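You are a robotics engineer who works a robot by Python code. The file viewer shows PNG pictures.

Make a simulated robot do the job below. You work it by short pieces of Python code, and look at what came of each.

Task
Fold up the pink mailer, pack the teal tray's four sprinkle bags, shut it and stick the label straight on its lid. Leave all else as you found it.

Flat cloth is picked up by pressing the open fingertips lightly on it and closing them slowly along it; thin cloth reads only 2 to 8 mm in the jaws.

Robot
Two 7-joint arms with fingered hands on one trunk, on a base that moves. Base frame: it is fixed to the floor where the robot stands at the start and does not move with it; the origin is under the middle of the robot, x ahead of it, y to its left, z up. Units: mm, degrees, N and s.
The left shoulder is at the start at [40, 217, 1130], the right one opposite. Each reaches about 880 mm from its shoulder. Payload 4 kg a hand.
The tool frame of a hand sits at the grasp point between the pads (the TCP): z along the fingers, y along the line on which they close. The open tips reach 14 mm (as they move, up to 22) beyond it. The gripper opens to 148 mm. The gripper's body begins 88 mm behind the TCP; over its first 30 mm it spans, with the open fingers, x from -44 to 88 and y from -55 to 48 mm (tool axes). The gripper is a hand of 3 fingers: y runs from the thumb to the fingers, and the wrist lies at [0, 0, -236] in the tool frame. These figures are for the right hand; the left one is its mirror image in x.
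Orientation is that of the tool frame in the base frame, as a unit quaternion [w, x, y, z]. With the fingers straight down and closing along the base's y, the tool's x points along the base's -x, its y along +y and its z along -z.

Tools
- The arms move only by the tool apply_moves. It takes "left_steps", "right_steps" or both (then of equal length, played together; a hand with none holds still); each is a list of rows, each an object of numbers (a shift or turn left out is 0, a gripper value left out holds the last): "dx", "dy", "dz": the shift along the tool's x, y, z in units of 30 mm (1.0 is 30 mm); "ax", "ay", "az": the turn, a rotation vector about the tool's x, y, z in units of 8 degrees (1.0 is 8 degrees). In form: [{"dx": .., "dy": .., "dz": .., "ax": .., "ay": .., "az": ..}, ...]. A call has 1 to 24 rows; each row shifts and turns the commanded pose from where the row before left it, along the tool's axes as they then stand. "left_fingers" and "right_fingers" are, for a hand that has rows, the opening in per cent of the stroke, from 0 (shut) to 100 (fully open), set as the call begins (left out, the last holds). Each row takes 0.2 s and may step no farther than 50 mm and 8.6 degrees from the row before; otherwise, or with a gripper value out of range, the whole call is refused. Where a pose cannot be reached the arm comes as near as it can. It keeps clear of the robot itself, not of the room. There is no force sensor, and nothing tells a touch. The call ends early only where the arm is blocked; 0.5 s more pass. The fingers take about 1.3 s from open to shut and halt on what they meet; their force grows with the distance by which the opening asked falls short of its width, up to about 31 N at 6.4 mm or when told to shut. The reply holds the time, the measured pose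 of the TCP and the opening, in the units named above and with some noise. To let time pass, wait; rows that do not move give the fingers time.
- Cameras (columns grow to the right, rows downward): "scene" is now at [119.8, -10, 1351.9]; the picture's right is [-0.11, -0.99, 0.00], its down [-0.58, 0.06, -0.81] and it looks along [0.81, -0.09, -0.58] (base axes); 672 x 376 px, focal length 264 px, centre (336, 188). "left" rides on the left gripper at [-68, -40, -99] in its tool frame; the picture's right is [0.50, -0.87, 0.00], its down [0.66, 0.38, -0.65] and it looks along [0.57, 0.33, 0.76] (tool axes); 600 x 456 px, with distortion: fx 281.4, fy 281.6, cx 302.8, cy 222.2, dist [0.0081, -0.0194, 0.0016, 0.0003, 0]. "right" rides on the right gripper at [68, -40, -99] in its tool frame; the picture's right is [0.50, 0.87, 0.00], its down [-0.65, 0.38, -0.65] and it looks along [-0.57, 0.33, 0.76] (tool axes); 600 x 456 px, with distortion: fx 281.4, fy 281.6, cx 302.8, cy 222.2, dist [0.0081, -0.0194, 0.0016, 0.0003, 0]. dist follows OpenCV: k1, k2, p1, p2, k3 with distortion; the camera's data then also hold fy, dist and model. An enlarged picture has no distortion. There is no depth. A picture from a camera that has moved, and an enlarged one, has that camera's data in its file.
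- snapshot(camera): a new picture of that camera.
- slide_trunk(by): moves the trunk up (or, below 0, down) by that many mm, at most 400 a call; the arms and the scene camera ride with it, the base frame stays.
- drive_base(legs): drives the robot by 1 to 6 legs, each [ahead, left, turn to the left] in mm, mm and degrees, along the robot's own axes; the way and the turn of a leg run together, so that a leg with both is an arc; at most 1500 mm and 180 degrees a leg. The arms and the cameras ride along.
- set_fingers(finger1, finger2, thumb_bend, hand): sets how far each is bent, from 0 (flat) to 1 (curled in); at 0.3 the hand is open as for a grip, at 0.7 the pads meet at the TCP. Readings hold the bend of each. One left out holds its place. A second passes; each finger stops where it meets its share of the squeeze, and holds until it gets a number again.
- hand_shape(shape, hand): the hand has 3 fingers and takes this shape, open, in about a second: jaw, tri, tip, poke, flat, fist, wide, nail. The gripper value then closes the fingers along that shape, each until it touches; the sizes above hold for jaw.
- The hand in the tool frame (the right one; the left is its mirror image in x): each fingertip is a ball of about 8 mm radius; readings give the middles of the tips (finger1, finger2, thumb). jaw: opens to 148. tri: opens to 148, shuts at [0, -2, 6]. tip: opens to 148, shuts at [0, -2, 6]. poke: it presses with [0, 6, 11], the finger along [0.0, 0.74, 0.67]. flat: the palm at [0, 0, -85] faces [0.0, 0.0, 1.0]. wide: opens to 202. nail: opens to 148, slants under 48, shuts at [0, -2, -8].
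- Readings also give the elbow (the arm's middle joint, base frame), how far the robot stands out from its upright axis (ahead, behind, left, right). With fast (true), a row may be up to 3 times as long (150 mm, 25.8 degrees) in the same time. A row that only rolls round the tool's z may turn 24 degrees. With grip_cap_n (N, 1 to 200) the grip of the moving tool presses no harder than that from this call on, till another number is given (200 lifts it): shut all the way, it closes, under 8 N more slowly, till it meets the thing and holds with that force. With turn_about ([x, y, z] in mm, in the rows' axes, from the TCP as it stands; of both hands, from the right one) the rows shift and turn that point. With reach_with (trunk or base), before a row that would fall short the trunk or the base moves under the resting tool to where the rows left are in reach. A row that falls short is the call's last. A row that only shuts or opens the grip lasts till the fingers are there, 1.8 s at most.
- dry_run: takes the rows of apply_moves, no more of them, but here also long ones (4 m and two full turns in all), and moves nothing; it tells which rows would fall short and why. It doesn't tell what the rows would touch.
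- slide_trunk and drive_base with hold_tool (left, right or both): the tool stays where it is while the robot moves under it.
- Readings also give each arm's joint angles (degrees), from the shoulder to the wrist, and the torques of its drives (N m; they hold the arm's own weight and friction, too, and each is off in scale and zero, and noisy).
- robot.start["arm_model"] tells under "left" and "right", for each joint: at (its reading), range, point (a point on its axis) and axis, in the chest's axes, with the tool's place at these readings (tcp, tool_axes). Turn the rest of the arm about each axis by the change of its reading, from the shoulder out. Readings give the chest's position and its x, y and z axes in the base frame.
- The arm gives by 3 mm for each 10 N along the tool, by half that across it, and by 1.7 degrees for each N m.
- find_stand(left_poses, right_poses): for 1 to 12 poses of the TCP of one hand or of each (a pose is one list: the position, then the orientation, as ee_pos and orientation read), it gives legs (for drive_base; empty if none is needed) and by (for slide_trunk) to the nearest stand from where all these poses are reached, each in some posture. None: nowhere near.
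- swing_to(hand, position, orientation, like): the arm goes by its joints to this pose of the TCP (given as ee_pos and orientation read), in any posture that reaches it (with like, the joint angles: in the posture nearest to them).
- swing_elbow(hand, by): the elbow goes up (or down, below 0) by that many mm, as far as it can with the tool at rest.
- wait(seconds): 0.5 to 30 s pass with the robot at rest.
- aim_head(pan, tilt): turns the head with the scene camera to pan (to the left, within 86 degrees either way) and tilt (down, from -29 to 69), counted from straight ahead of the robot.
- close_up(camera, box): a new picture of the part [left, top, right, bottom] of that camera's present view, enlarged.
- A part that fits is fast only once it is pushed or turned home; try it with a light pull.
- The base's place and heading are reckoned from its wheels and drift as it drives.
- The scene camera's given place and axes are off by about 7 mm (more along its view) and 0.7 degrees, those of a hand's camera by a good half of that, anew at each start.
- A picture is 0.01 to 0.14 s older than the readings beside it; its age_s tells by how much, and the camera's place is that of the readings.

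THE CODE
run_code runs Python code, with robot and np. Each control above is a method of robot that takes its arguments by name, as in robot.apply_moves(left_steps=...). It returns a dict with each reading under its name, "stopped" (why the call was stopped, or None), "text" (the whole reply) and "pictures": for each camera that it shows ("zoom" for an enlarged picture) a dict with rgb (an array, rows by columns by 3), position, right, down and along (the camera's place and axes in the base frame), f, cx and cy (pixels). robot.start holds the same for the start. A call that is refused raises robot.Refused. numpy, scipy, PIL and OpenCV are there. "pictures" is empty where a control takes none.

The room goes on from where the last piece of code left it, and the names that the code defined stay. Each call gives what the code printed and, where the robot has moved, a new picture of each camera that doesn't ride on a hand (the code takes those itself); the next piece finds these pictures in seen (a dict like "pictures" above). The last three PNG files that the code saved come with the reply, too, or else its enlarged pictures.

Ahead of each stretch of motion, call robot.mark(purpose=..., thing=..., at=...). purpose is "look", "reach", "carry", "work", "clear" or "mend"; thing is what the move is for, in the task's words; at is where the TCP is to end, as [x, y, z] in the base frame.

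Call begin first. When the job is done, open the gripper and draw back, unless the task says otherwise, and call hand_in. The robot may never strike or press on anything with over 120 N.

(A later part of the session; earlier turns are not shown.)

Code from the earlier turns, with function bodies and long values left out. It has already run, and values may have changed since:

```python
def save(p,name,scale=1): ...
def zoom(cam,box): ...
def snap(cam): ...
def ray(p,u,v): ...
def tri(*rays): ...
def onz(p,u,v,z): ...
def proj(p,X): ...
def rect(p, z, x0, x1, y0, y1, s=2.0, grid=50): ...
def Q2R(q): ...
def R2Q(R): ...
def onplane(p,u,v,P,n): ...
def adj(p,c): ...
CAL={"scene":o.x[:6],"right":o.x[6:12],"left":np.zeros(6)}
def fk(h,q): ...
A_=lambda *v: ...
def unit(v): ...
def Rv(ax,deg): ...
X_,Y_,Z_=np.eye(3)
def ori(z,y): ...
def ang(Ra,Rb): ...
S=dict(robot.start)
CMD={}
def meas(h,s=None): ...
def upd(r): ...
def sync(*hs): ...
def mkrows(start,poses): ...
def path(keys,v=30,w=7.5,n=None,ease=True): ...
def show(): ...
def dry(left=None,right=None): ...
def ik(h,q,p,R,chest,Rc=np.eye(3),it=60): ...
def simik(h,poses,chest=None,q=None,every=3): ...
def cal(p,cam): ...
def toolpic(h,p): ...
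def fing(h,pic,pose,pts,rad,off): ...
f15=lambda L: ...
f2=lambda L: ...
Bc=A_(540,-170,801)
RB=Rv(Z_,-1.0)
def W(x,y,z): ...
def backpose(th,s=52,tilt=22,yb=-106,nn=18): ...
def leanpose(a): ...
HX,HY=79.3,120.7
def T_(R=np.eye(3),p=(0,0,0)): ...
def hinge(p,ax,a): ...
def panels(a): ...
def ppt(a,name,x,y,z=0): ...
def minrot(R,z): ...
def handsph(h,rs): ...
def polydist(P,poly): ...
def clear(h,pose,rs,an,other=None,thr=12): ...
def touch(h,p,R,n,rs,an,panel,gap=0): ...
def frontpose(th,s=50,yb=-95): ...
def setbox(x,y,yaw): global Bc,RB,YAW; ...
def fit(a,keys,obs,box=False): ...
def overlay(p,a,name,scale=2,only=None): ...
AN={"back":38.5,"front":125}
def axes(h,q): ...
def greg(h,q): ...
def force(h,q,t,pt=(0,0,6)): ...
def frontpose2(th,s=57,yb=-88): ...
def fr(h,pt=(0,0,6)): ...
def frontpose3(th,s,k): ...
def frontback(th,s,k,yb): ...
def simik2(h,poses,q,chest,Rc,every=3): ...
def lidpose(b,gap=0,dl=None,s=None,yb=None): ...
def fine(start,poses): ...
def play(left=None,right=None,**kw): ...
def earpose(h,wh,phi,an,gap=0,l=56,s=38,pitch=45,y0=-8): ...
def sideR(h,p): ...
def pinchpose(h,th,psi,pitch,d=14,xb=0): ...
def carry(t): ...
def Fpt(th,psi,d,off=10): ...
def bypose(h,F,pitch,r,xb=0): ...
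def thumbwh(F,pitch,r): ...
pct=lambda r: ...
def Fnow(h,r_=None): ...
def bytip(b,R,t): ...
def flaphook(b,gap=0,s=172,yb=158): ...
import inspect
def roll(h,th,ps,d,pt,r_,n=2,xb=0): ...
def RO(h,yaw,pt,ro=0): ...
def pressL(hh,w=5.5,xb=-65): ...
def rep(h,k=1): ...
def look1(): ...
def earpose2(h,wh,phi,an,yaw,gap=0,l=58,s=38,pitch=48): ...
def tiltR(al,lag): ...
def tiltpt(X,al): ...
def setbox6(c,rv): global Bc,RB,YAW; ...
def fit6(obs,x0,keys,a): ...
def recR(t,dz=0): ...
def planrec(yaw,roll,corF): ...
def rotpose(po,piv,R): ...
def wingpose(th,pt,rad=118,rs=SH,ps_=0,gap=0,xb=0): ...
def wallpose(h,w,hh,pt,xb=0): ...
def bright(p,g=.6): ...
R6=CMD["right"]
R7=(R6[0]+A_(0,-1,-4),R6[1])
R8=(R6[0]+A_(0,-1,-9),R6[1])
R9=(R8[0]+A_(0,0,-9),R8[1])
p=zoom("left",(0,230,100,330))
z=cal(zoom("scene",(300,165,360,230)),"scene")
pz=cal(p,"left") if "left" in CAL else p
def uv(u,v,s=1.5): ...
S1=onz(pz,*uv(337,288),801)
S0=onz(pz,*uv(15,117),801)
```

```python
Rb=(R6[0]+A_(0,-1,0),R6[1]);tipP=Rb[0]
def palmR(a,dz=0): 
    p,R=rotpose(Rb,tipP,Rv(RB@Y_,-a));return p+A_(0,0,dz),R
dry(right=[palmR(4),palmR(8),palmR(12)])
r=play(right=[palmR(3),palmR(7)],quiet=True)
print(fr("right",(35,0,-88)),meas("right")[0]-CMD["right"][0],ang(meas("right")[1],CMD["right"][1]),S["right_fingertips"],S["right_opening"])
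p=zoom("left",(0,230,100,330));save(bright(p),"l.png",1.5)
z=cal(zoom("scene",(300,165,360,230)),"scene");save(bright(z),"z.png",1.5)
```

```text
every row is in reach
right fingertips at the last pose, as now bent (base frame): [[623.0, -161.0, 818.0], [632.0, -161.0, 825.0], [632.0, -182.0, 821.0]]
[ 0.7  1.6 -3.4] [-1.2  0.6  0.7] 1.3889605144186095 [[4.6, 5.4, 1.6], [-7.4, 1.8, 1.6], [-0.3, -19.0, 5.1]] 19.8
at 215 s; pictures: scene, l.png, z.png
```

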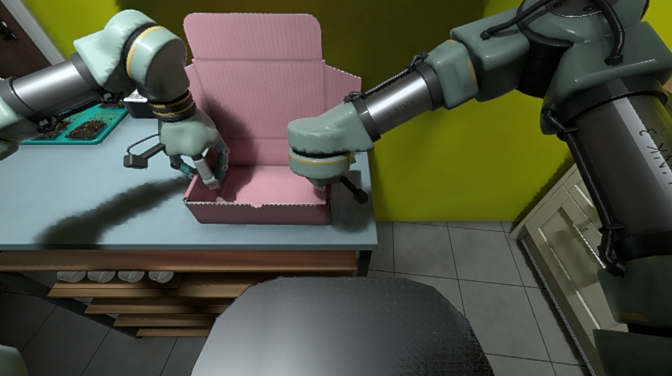

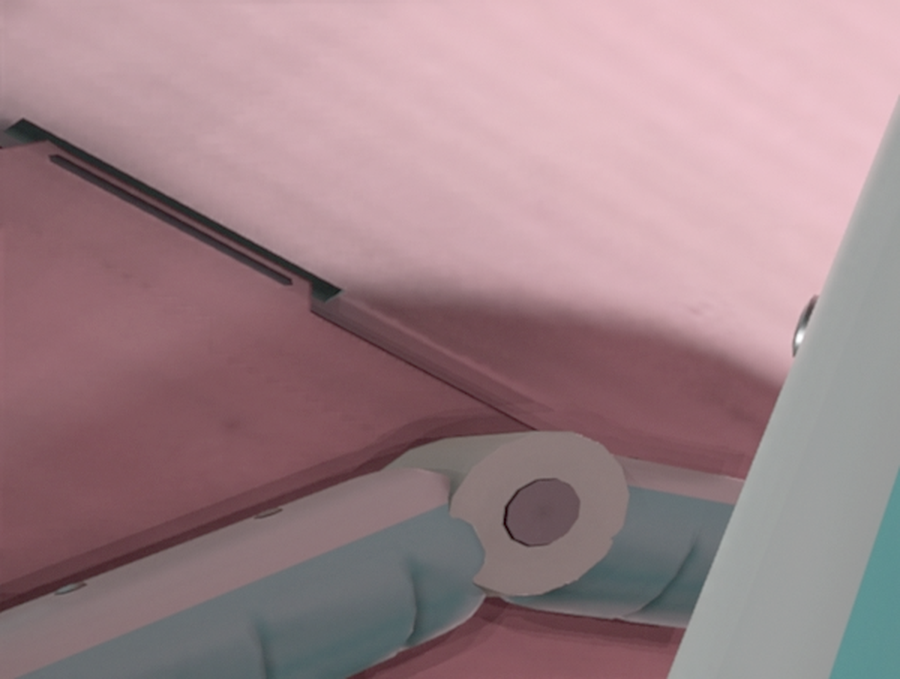

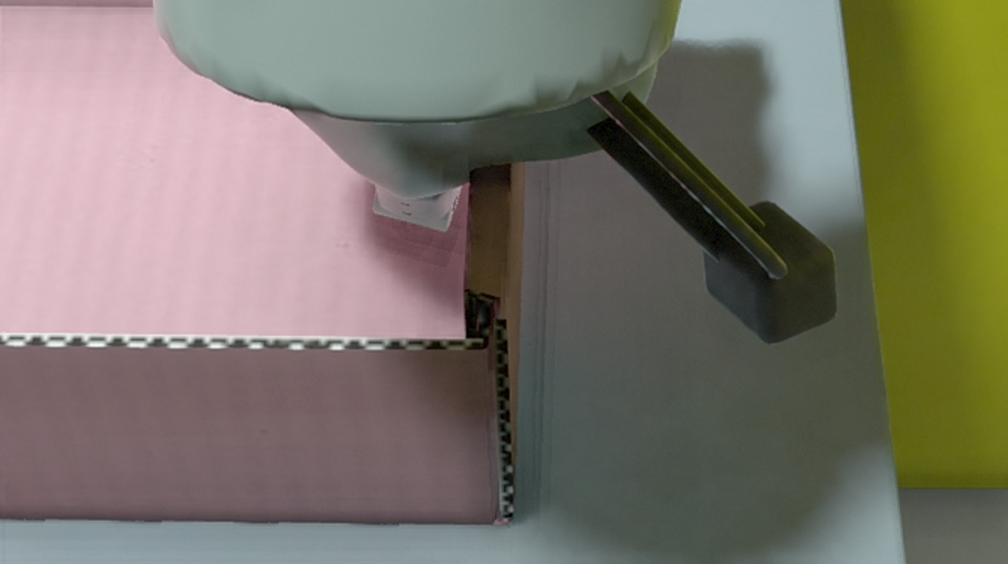

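```python
r=play(right=[palmR(10,-3),palmR(12.5,-7)],quiet=True)
print(fr("right",(35,0,-88)),meas("right")[0]-CMD["right"][0],ang(meas("right")[1],CMD["right"][1]),S["right_fingertips"],S["right_opening"])
p=zoom("left",(0,230,100,330));save(bright(p),"l.png",1.5)
z=cal(zoom("scene",(300,165,360,230)),"scene");save(bright(z),"z.png",1.5)
```

```text
[ -6.3   5.5 -22.1] [-1.2  1.8  7.9] 3.9575656610878176 [[4.9, 4.2, 2.6], [-7.6, 1.1, 2.0], [0.7, -20.1, 5.5]] 18.6
at 216 s; pictures: scene, l.png, z.png
```

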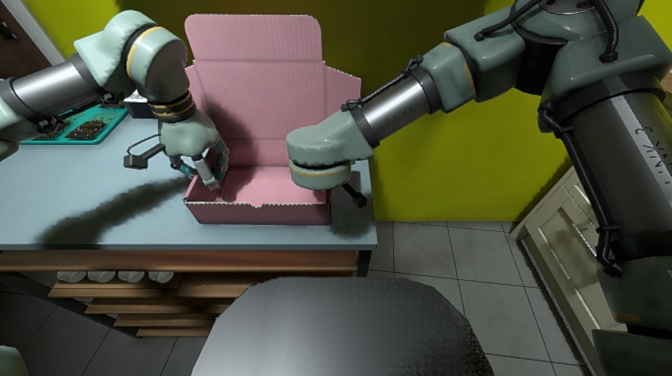

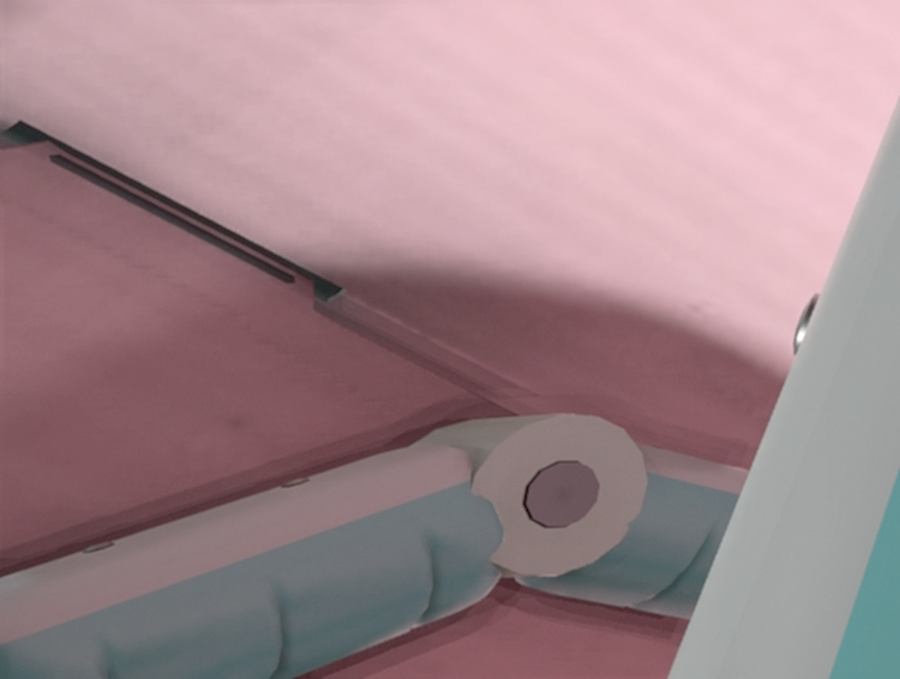

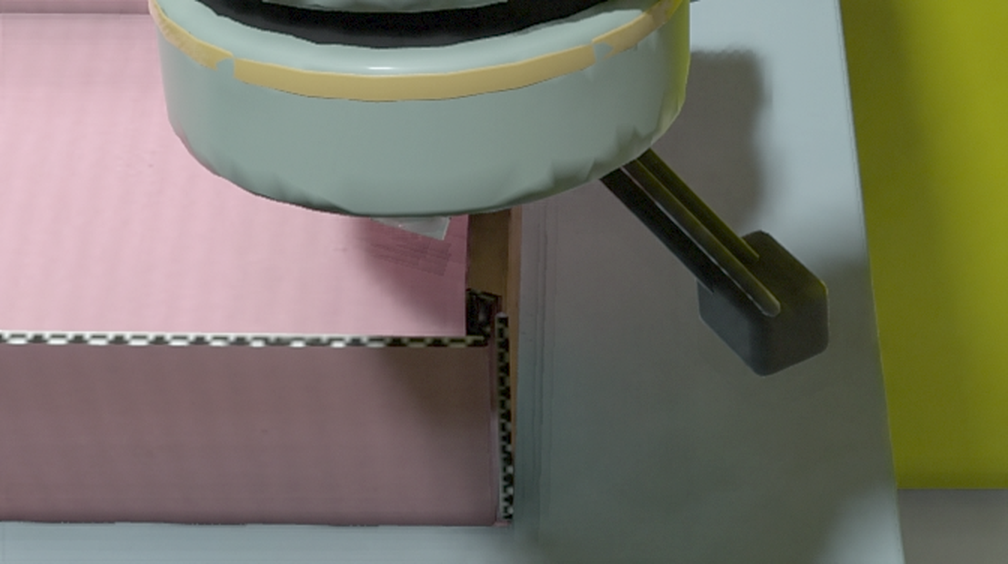

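```python
r=play(right=[palmR(14.5,-11),palmR(16,-14)],quiet=True)
print(fr("right",(35,0,-88)),meas("right")[0]-CMD["right"][0],ang(meas("right")[1],CMD["right"][1]),S["right_fingertips"],S["right_opening"],S["right_joint angles"])
p=zoom("left",(0,230,100,330));save(bright(p),"l.png",1.5)
z=cal(zoom("scene",(300,165,360,230)),"scene");save(bright(z),"z.png",1.5)
```

```text
[ -0.8  16.5 -35.9] [ 0.7  3.9 17.5] 5.287296901508351 [[5.9, 3.4, 2.5], [-6.3, 0.9, 1.6], [0.1, -20.9, 6.2]] 18.5 [109.9, 4.6, -114.1, 117.4, -153.3, 94.7, 167.6]
at 217 s; pictures: scene, l.png, z.png
```

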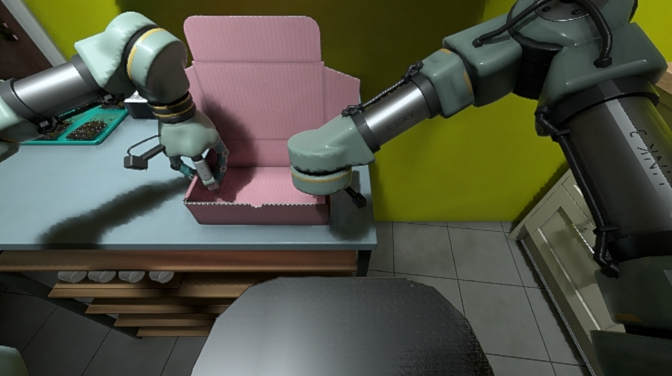

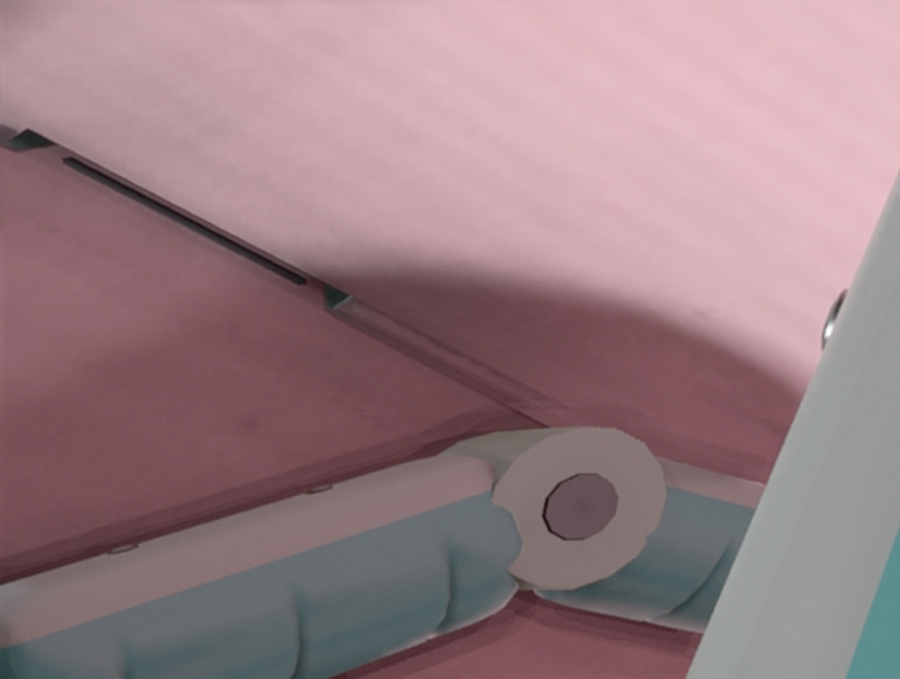

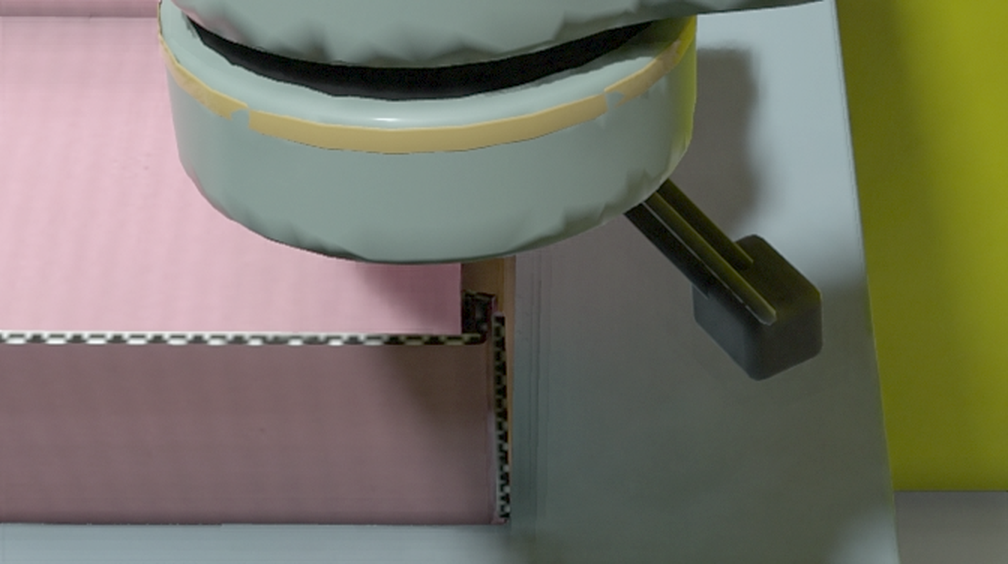

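```python
r=play(right=[palmR(10,-2),palmR(3,3)],quiet=True)
p=zoom("left",(0,230,100,330));save(bright(p),"l0.png",1.5)
r=play(right=[palmR(3,3)]*3,rf=pct(30),quiet=True)
print(fr("right"),S["right_fingertips"],S["right_opening"])
p=zoom("left",(0,230,100,330));save(bright(p),"l.png",1.5)
z=cal(zoom("scene",(300,165,360,230)),"scene");save(bright(z),"z.png",1.5)
```

```text
[  1.8   1.5 -11.7] [[21.1, 13.3, 3.9], [-22.0, 15.1, 5.1], [-0.1, -29.7, 5.9]] 43.8
at 220 s; pictures: scene, l0.png, l.png, z.png
```

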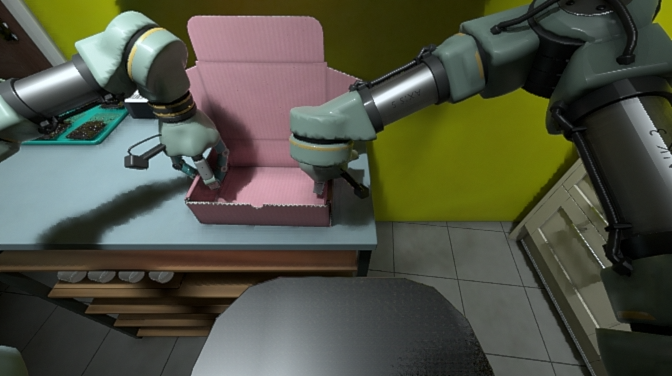

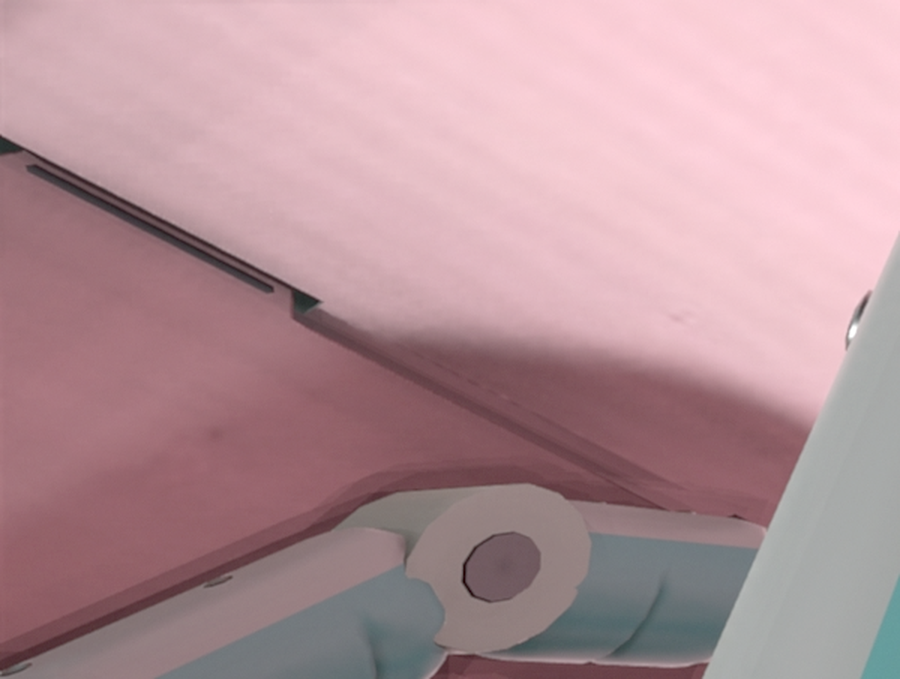

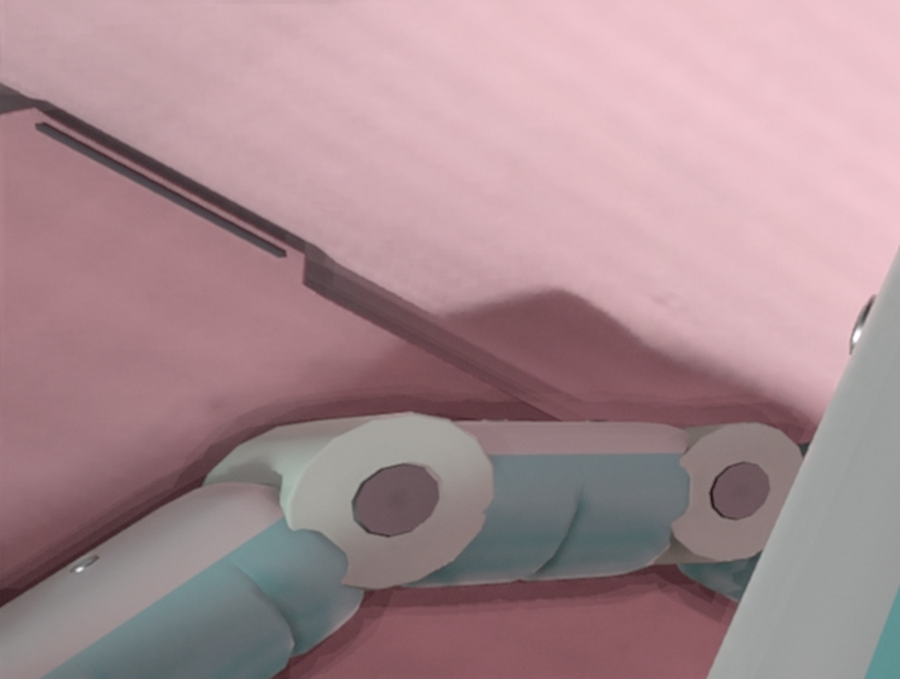

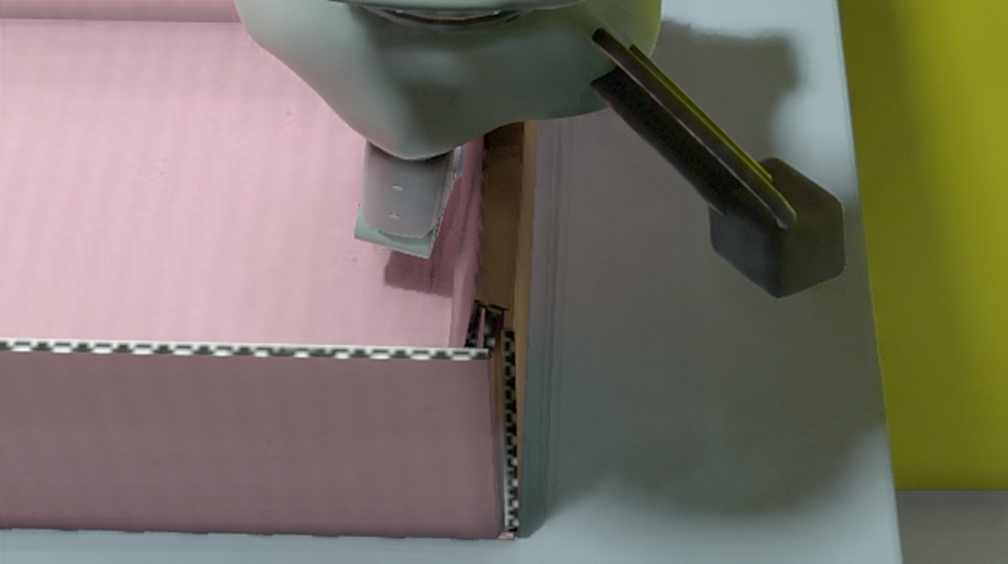

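```python
z=cal(zoom("scene",(150,120,350,232)),"scene")
overlay(z,AN,"z.png",2)
print(Fnow("left"))
RPr=RO("right",32,66,28);rP=52;tf2r=A_(-rP*np.sqrt(3)/2,rP/2,6)
def pressR(hh,w=5.5,xb=-65): return W(xb,121.5-w,hh)-RPr@tf2r,RPr
K0=CMD["right"]
KR=[K0,(W(32,-110,60),Rv(RB@Y_,-24)@sideR("right",88)),(W(0,-104,108),Rv(RB@Y_,-10)@sideR("right",85)),(W(-75,-30,135),RPr),pressR(120,w=8),pressR(99)]
pr=path(KR,v=30)
a=dict(AN);a.update(oR=90,iR=172)
for i,po in enumerate(pr): print(i,RB.T@(po[0]-Bc),clear("right",po,(30,)*3 if i<6 else (52,)*3,a,other=("left",meas("left"),(8,8,14))))
dry(right=pr);simik("right",pr);
```

```text
[array([14. , 39.1, -1.5]), array([-5.4, 37.3, -1.4])]
0 [  55.5 -112.1   25.8] base:-7(f1T) back:-6(f2T) lid:8(f2m) feR:6(f1p) beR:6(f1T) oR:6(palm) iR:-9(f1d) table:-5(f1T)
1 [  47.2 -111.5   37.8] base:7(f1T) back:1(f2T) lid:7(f2m) beR:8(f1T) oR:9(thT) iR:-4(f1T) table:9(f1T)
2 [  36.6 -110.5   53.3] back:11(f2d) lid:11(f2d) beR:11(thT) oR:8(thT) iR:2(f1T)
3 [  23.8 -109.    73.9] beR:10(thT) oR:6(thT) iR:8(f1T)
4 [   7.3 -105.9  100.8] oR:10(thT)
5 [-11.  -99.  114.5] 
6 [-33.1 -82.3 124.3] 
7 [-55.  -59.4 131.5] 
8 [-72.3 -35.1 134.9] 
9 [-83.9  -9.  134.2] 
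10 [-94.7  24.2 130.7] hand:28(f2T/palm)
11 [-103.6   57.2  124.5] hand:7(f2d/palm)
12 [-109.5   82.5  115.8] hand:6(f2d/palm)
13 [-111.    93.   102.7] hand:10(f2K/palm)
14 [-111.    94.4   86.5] iL:12(f2T) hand:10(f2K/palm)
every row is in reach
right fingertips at the last pose, as now bent (base frame): [[440.0, 61.0, 886.0], [482.0, 58.0, 894.0], [459.0, 19.0, 872.0]]
0 [ 624. -164.  827.] [ 109.    7. -109.  111. -140.   92.  159.] e 0 0 elbow [ 501. -429. 1116.] wrist [ 492. -166. 1022.]
3 [ 593. -160.  875.] [ 109.   11.  -97.  106. -122.   97.  157.] e 0 0 elbow [ 497. -448. 1125.] wrist [ 513. -171. 1096.]
6 [ 536. -133.  925.] [ 109.   12.  -86.  107. -112.   99.  159.] e 0 0 elbow [ 493. -457. 1132.] wrist [ 491. -178. 1152.]
9 [487. -59. 935.] [ 101.    3.  -73.  112. -126.  106.  172.] e 0 0 elbow [ 509. -400. 1086.] wrist [ 435. -139. 1150.]
12 [463.  33. 917.] [  97.  -12.  -73.  100. -136.  110.  172.] e 0 0 elbow [ 498. -303. 1061.] wrist [ 411.  -47. 1132.]
14 [462.  45. 888.] [  93.  -14.  -75.  100. -140.  110.  172.] e 0 0 elbow [ 498. -291. 1034.] wrist [ 409.  -35. 1103.]
at 220 s; pictures: scene, z.png
```

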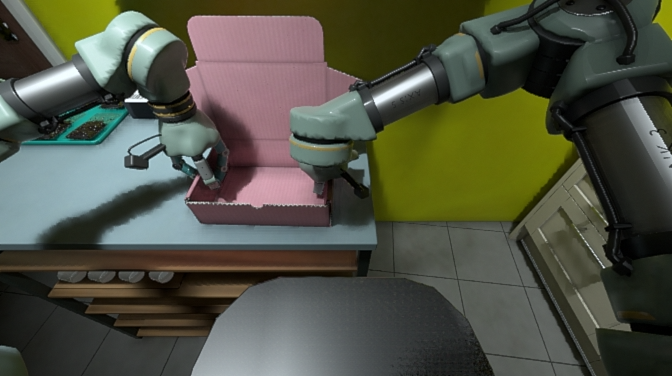

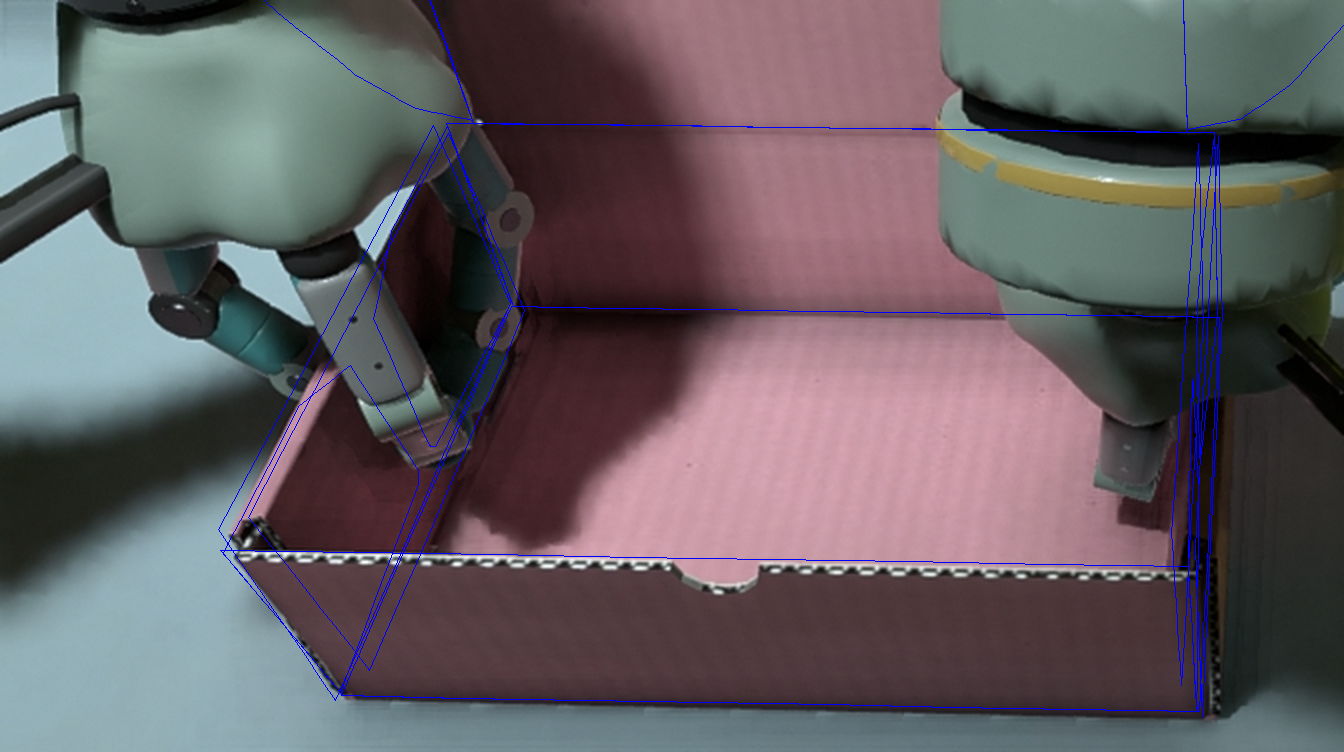

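```python
setbox(569.5,-54.5,-1.3)
KR=[K0,(W(34,-104,60),Rv(RB@Y_,-24)@sideR("right",88)),(W(2,-100,108),Rv(RB@Y_,-10)@sideR("right",85)),(W(-75,-30,135),RPr),pressR(118,w=9),pressR(99)]
pr=path(KR,v=30)
robot.mark(purpose="reach",thing="pink mailer's left inner wall, to press its top",at=list(pr[-1][0]))
r=play(right=pr[:6])
z=cal(zoom("scene",(150,100,390,235)),"scene");overlay(z,AN,"z.png",2)
p=snap("left");save(bright(p),"l.png",1.5)
```

```text
left at [571.7  63.8 842.6] err [-3.2  2.4  1.6] rot err 0.4 open 15.3 q [  93.   50.  -80.  110. -129.  126.  105.]
right at [ 555.4 -151.9  916.6] err [-4.  -1.2  1.8] rot err 0.5 open 45.8 q [ 111.   13.  -89.  105. -110.  100.  153.]
at 222 s; pictures: scene, z.png, l.png
```

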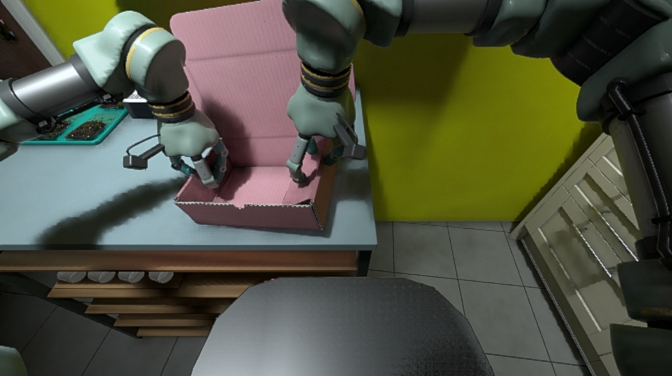

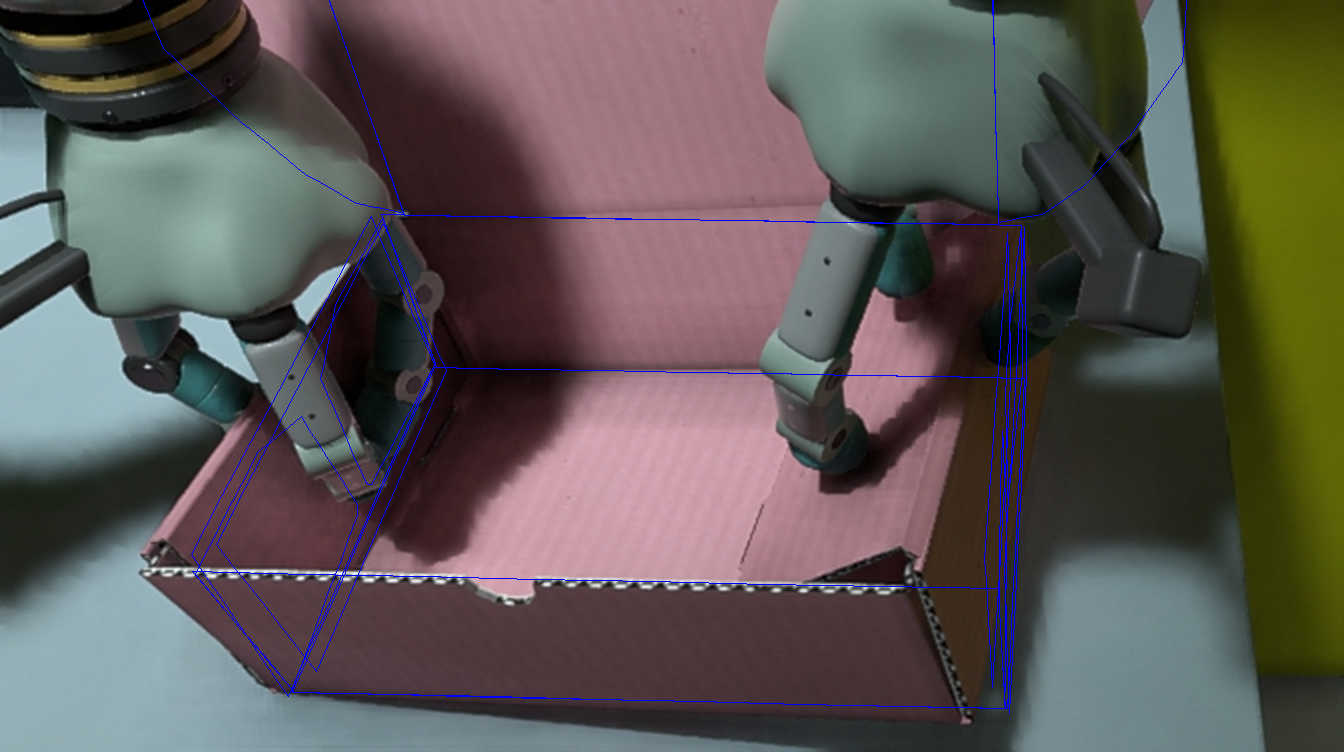

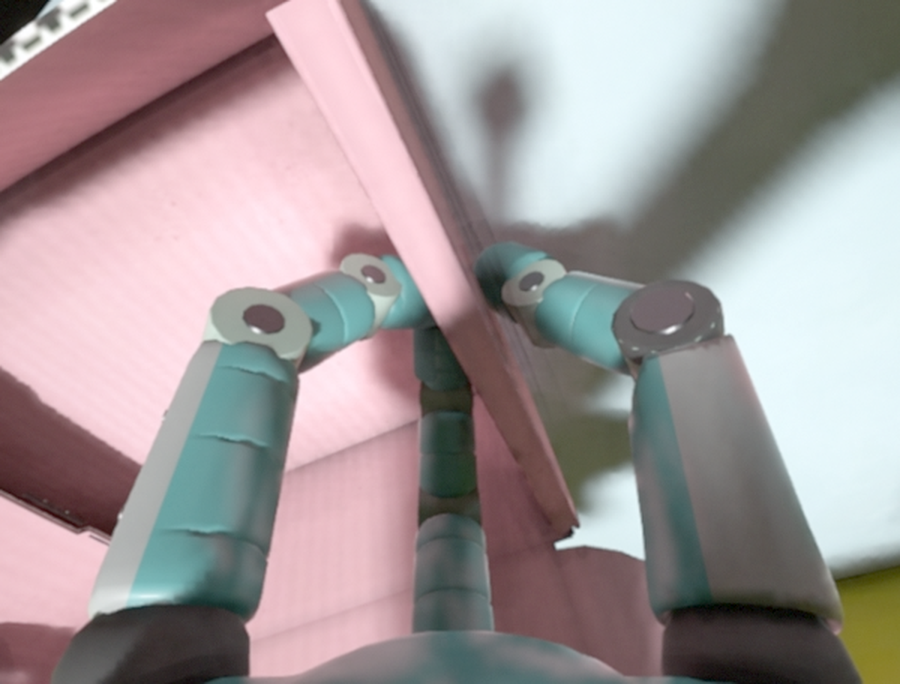

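```python
print(RB.T@(CMD["right"][0]-Bc))
robot.mark(purpose="mend",thing="pink mailer, set its right end down",at=list(W(0,-100,88)))
Ra=Rv(RB@Y_,-4)@sideR("right",80)
r=play(right=[(W(-4,-102,100),Ra),(W(2,-102,88),Ra),(W(3,-102,84),Ra)],rf=pct(62))
print(fr("right"),Fnow("right"))
z=cal(zoom("scene",(150,100,390,235)),"scene");overlay(z,AN,"z.png",2)
p=snap("right");save(bright(p),"r.png",1.2)
```

```text
[ -7.9 -96.4 113.8]
left at [571.6  63.3 842.6] err [-3.3  1.9  1.6] rot err 0.5 open 15.2 q [  93.   50.  -80.  110. -129.  126.  106.]
right at [ 566.5 -155.1  885.6] err [-3.7  1.4  0.6] rot err 0.2 open 108.3 q [ 105.   15.  -89.  101. -108.   98.  148.]
[-0.3  1.9  0.6] [array([52.5, 84.2, -0.2]), array([-44.5,  68.7,   0.6])]
at 224 s; pictures: scene, z.png, r.png
```

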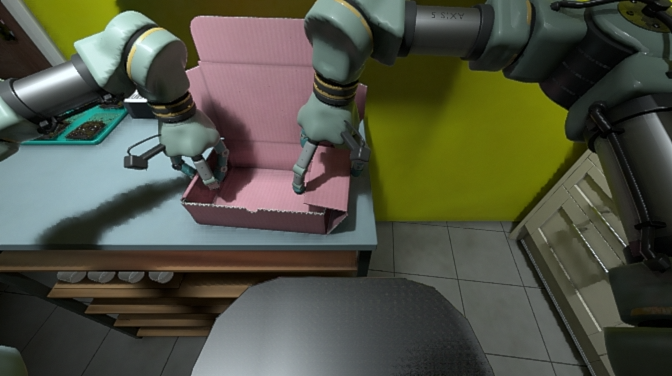

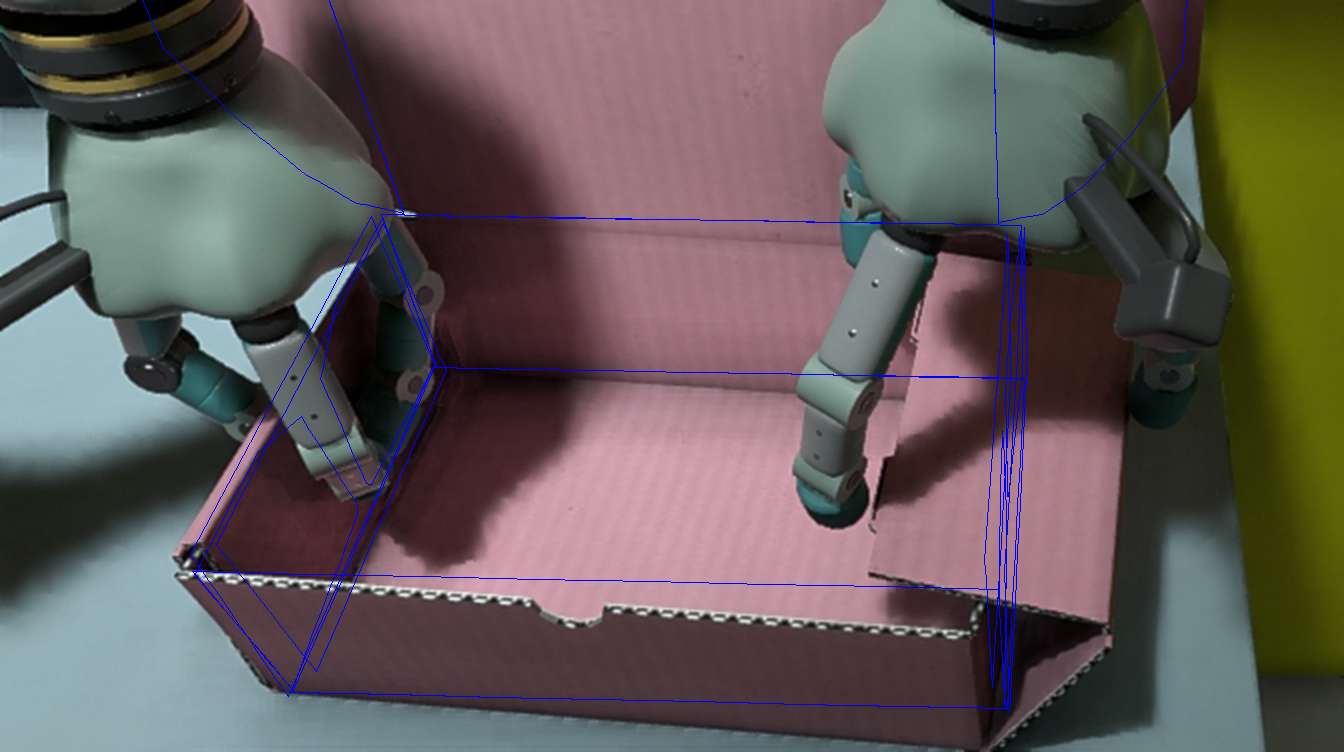

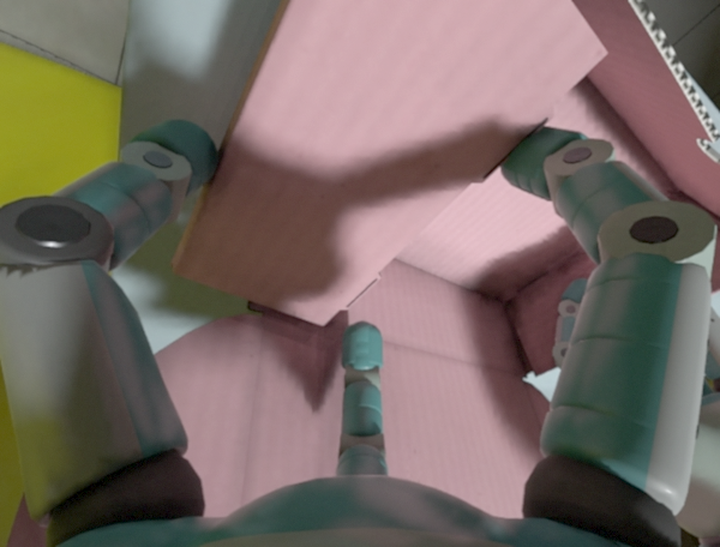

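```python
obs=[(z,2,"front",-HX-73.5,120,182,575),(z,2,"front",-HX-73.5,-120,972,634),(z,2,"base",-HX,HY,277,686),(z,2,"base",-HX,-HY,982,750),(z,2,"oR",-81,-197,1111,645),(z,2,"iR",-73.5,-274.5,871,574),(z,2,"front",-HX-73.5,0,570,603)]
AN.update(oR=58,iR=112)
fit(AN,["front","oR","iR"],obs,box=True)
print(Fnow("left"))
RPr=RO("right",32,66,28)
K0=CMD["right"]
KR=[K0,(K0[0]+A_(0,0,36),K0[1]),(W(-70,-30,138),RPr),pressR(120,w=9),pressR(100)]
pr=path(KR,v=30)
for i,po in enumerate(pr): print(i,RB.T@(po[0]-Bc),clear("right",po,(62,)*3 if i<3 else (52,)*3,AN,other=("left",meas("left"),(8,8,14))))
dry(right=pr);simik("right",pr);
overlay(z,AN,"z.png",2)
```

```text
{'front': 84.0, 'oR': 59.0, 'iR': 112.7} [562.5 -54.6 801. ] -5.4 [-7.1 -4.5  2.4  1.   2.7  1.6  5.7 -1.6  4.3  1.3 -4.2 -0.6 -3.1 -0.9]
[array([11.1, 39.9, -1.7]), array([-10.4,  36.7,  -2.9])]
0 [  17.3 -100.7  101. ] lid:8(f2d) oR:8(thT) iR:2(thT)
1 [  16.8 -100.5  121.6] lid:11(f2d)
2 [  2.8 -91.8 128.7] 
3 [-23.6 -73.9 133.9] 
4 [-51.5 -51.6 137. ] 
5 [-70.4 -29.3 138. ] 
6 [-82.1  -3.5 136.5] 
7 [-93.3  27.5 132.2] hand:26(f2T/palm)
8 [-102.7   57.7  125.4] hand:8(f2d/palm)
9 [-109.1   81.2  116.1] hand:6(f2d/palm)
10 [-111.1   92.4  102.8] hand:11(f2K/palm)
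11 [-111.    94.4   87.5] hand:11(f2K/palm)
every row is in reach
right fingertips at the last pose, as now bent (base frame): [[412.0, 90.0, 886.0], [515.0, 69.0, 906.0], [452.0, -8.0, 861.0]]
0 [ 570. -157.  902.] [ 107.   14.  -89.   98. -107.   99.  146.] e 0 0 elbow [ 499. -470. 1113.] wrist [ 553. -197. 1134.]
3 [ 532. -126.  935.] [ 108.   13.  -82.  107. -111.   98.  162.] e 0 0 elbow [ 497. -463. 1123.] wrist [ 494. -187. 1159.]
6 [480. -50. 937.] [  97.   -1.  -68.  112. -136.  118.  172.] e 0 0 elbow [ 514. -375. 1064.] wrist [ 422. -127. 1153.]
9 [462.  36. 917.] [  94.  -15.  -70.  100. -144.  118.  172.] e 0 0 elbow [ 496. -288. 1046.] wrist [ 403.  -40. 1132.]
11 [461.  50. 889.] [  90.  -17.  -72.   99. -148.  118.  172.] e 0 0 elbow [ 494. -277. 1020.] wrist [ 403.  -26. 1104.]
at 224 s; pictures: scene, z.png
```

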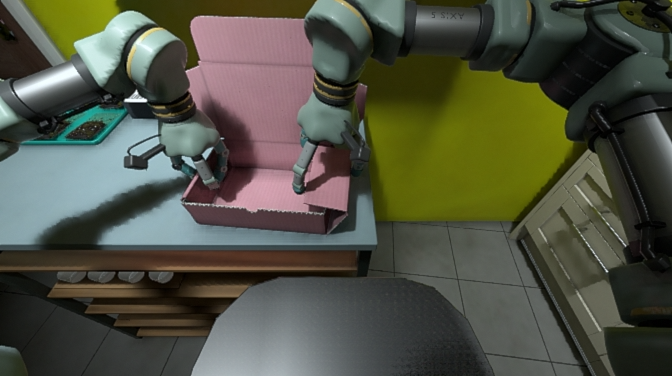

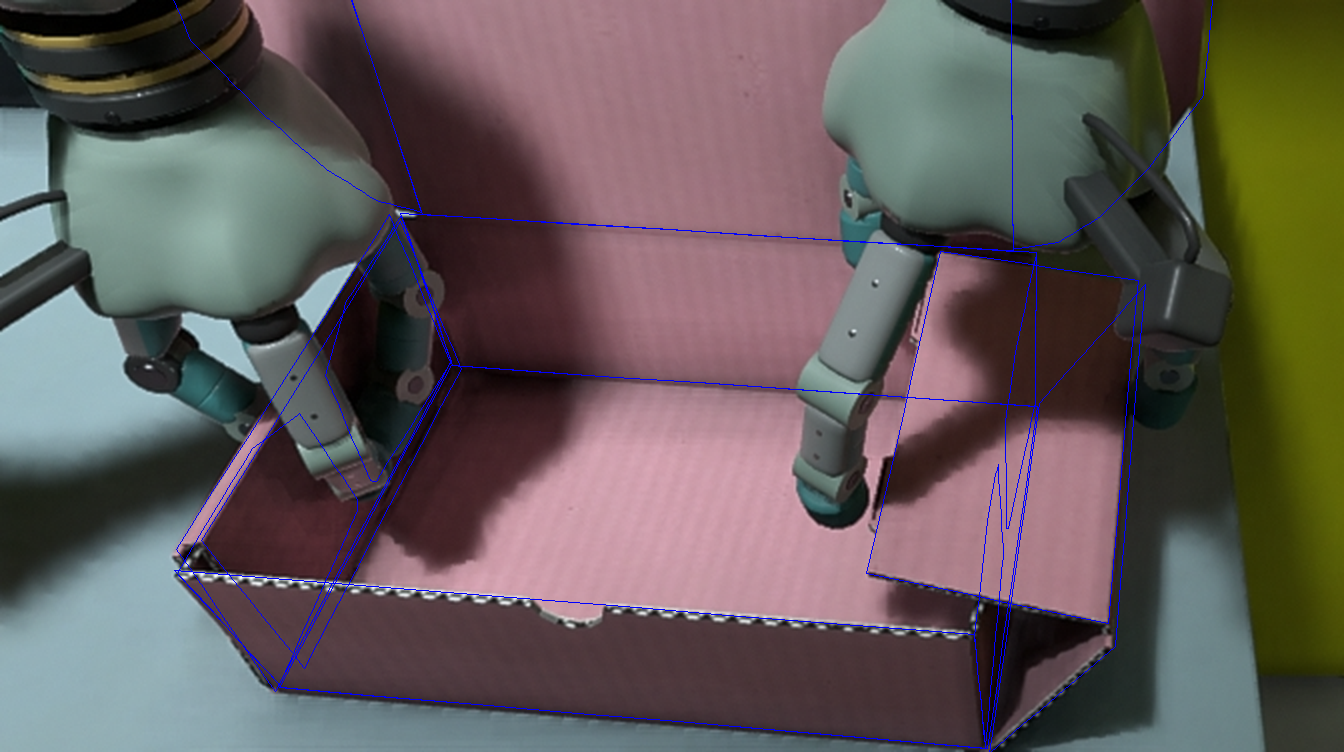

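```python
pinL=W(-2,121.5-1,38)
L0=CMD["left"];L1=rotpose(L0,pinL,Rv(Z_,7))
c=pinL+Rv(Z_,5.5)@(Bc-pinL);setbox(c[0],c[1],0.3)
RPr=RO("right",32,66,28)
KR=[K0,(K0[0]+A_(0,0,38),K0[1]),(W(-72,-30,140),RPr),pressR(126,w=22)]
pr=path(KR,v=30);n=len(pr)
pl=[L0]*3+path([L0,L1],n=n-3)
dry(pl,pr)
robot.mark(purpose="reach",thing="pink mailer's left inner wall, to press its top",at=list(pressR(90)[0]))
r=play(left=pl,right=pr,rf=pct(52))
print(Fnow("left"))
z=cal(zoom("scene",(150,100,390,235)),"scene");overlay(z,AN,"z.png",2)
p=snap("right");save(bright(p),"r.png",1.2)
p=snap("left");save(bright(p),"l.png",1.2)
```

```text
every row is in reach
left fingertips at the last pose, as now bent (base frame): [[566.0, 56.0, 840.0], [579.0, 56.0, 840.0], [571.0, 76.0, 838.0]]
right fingertips at the last pose, as now bent (base frame): [[410.0, 58.0, 912.0], [515.0, 47.0, 932.0], [460.0, -36.0, 887.0]]
left at [573.4  63.8 843.7] err [-2.   1.9  2.7] rot err 0.3 open 14.7 q [  92.   50.  -79.  110. -130.  127.  112.]
right at [459.8  24.  916.2] err [-2.8  1.7  1.7] rot err 0.1 open 87.8 q [  98.  -10.  -73.  104. -134.  109.  174.]
[array([ 9.7, 40.5,  0.2]), array([-10.8,  37.8,  -1.1])]
at 227 s; pictures: scene, z.png, r.png, l.png
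```

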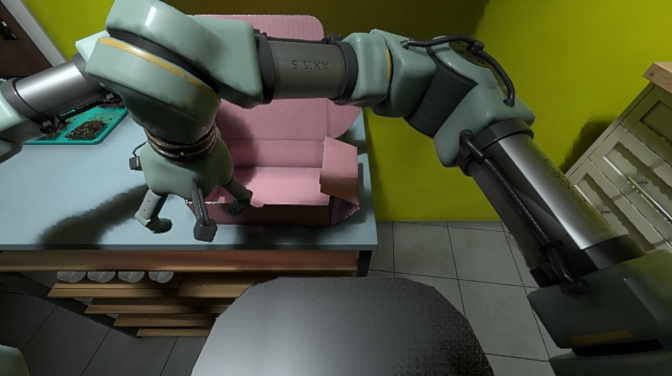

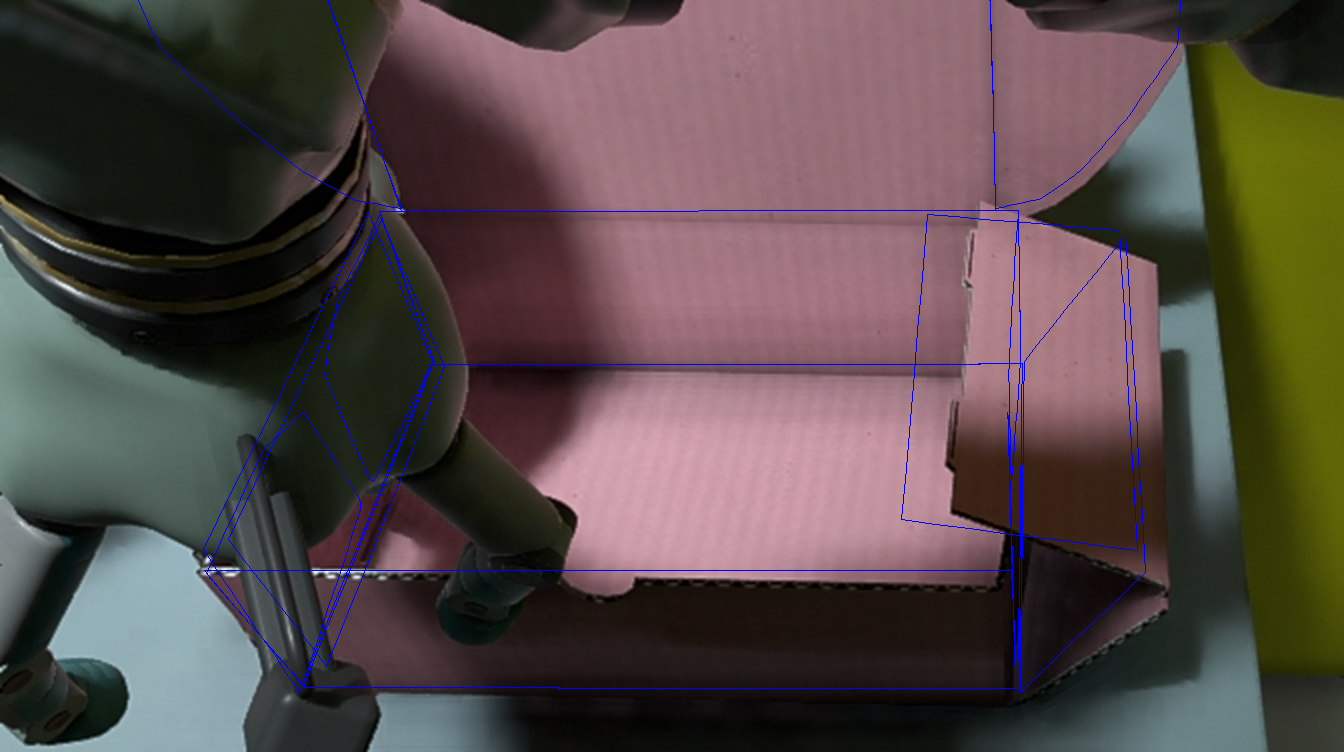

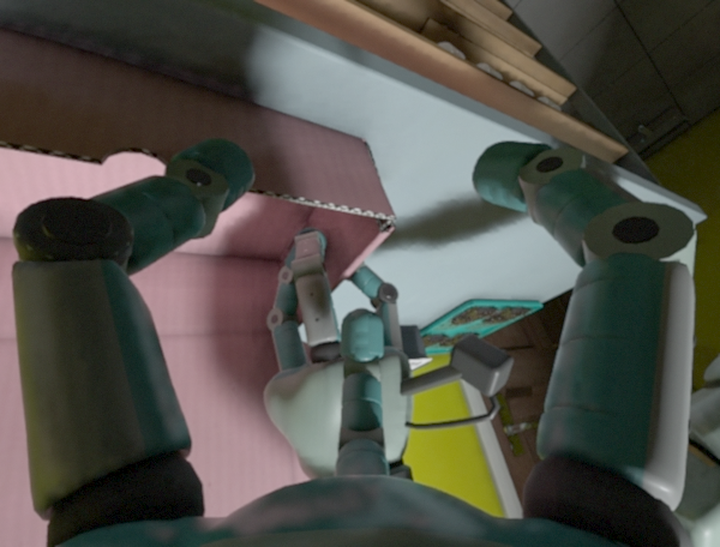

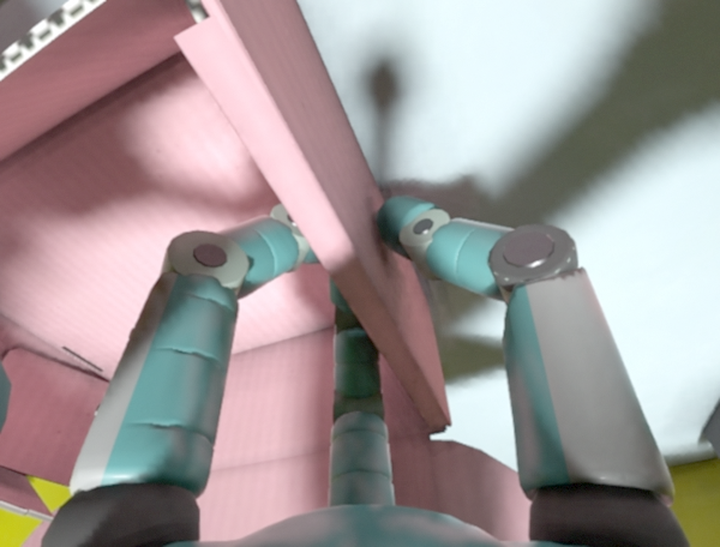

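```python
print(CAL.keys())
def hc(p,h): return cal(p,h) if h in CAL else p
zr=hc(zoom("right",(265,160,365,260)),"right");save(bright(zr),"r.png",1.5)
zl=hc(zoom("left",(120,0,260,140)),"left");save(bright(zl),"l.png",1.5)
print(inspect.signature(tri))
```

```text
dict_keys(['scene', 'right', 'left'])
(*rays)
at 227 s; pictures: r.png, l.png
```

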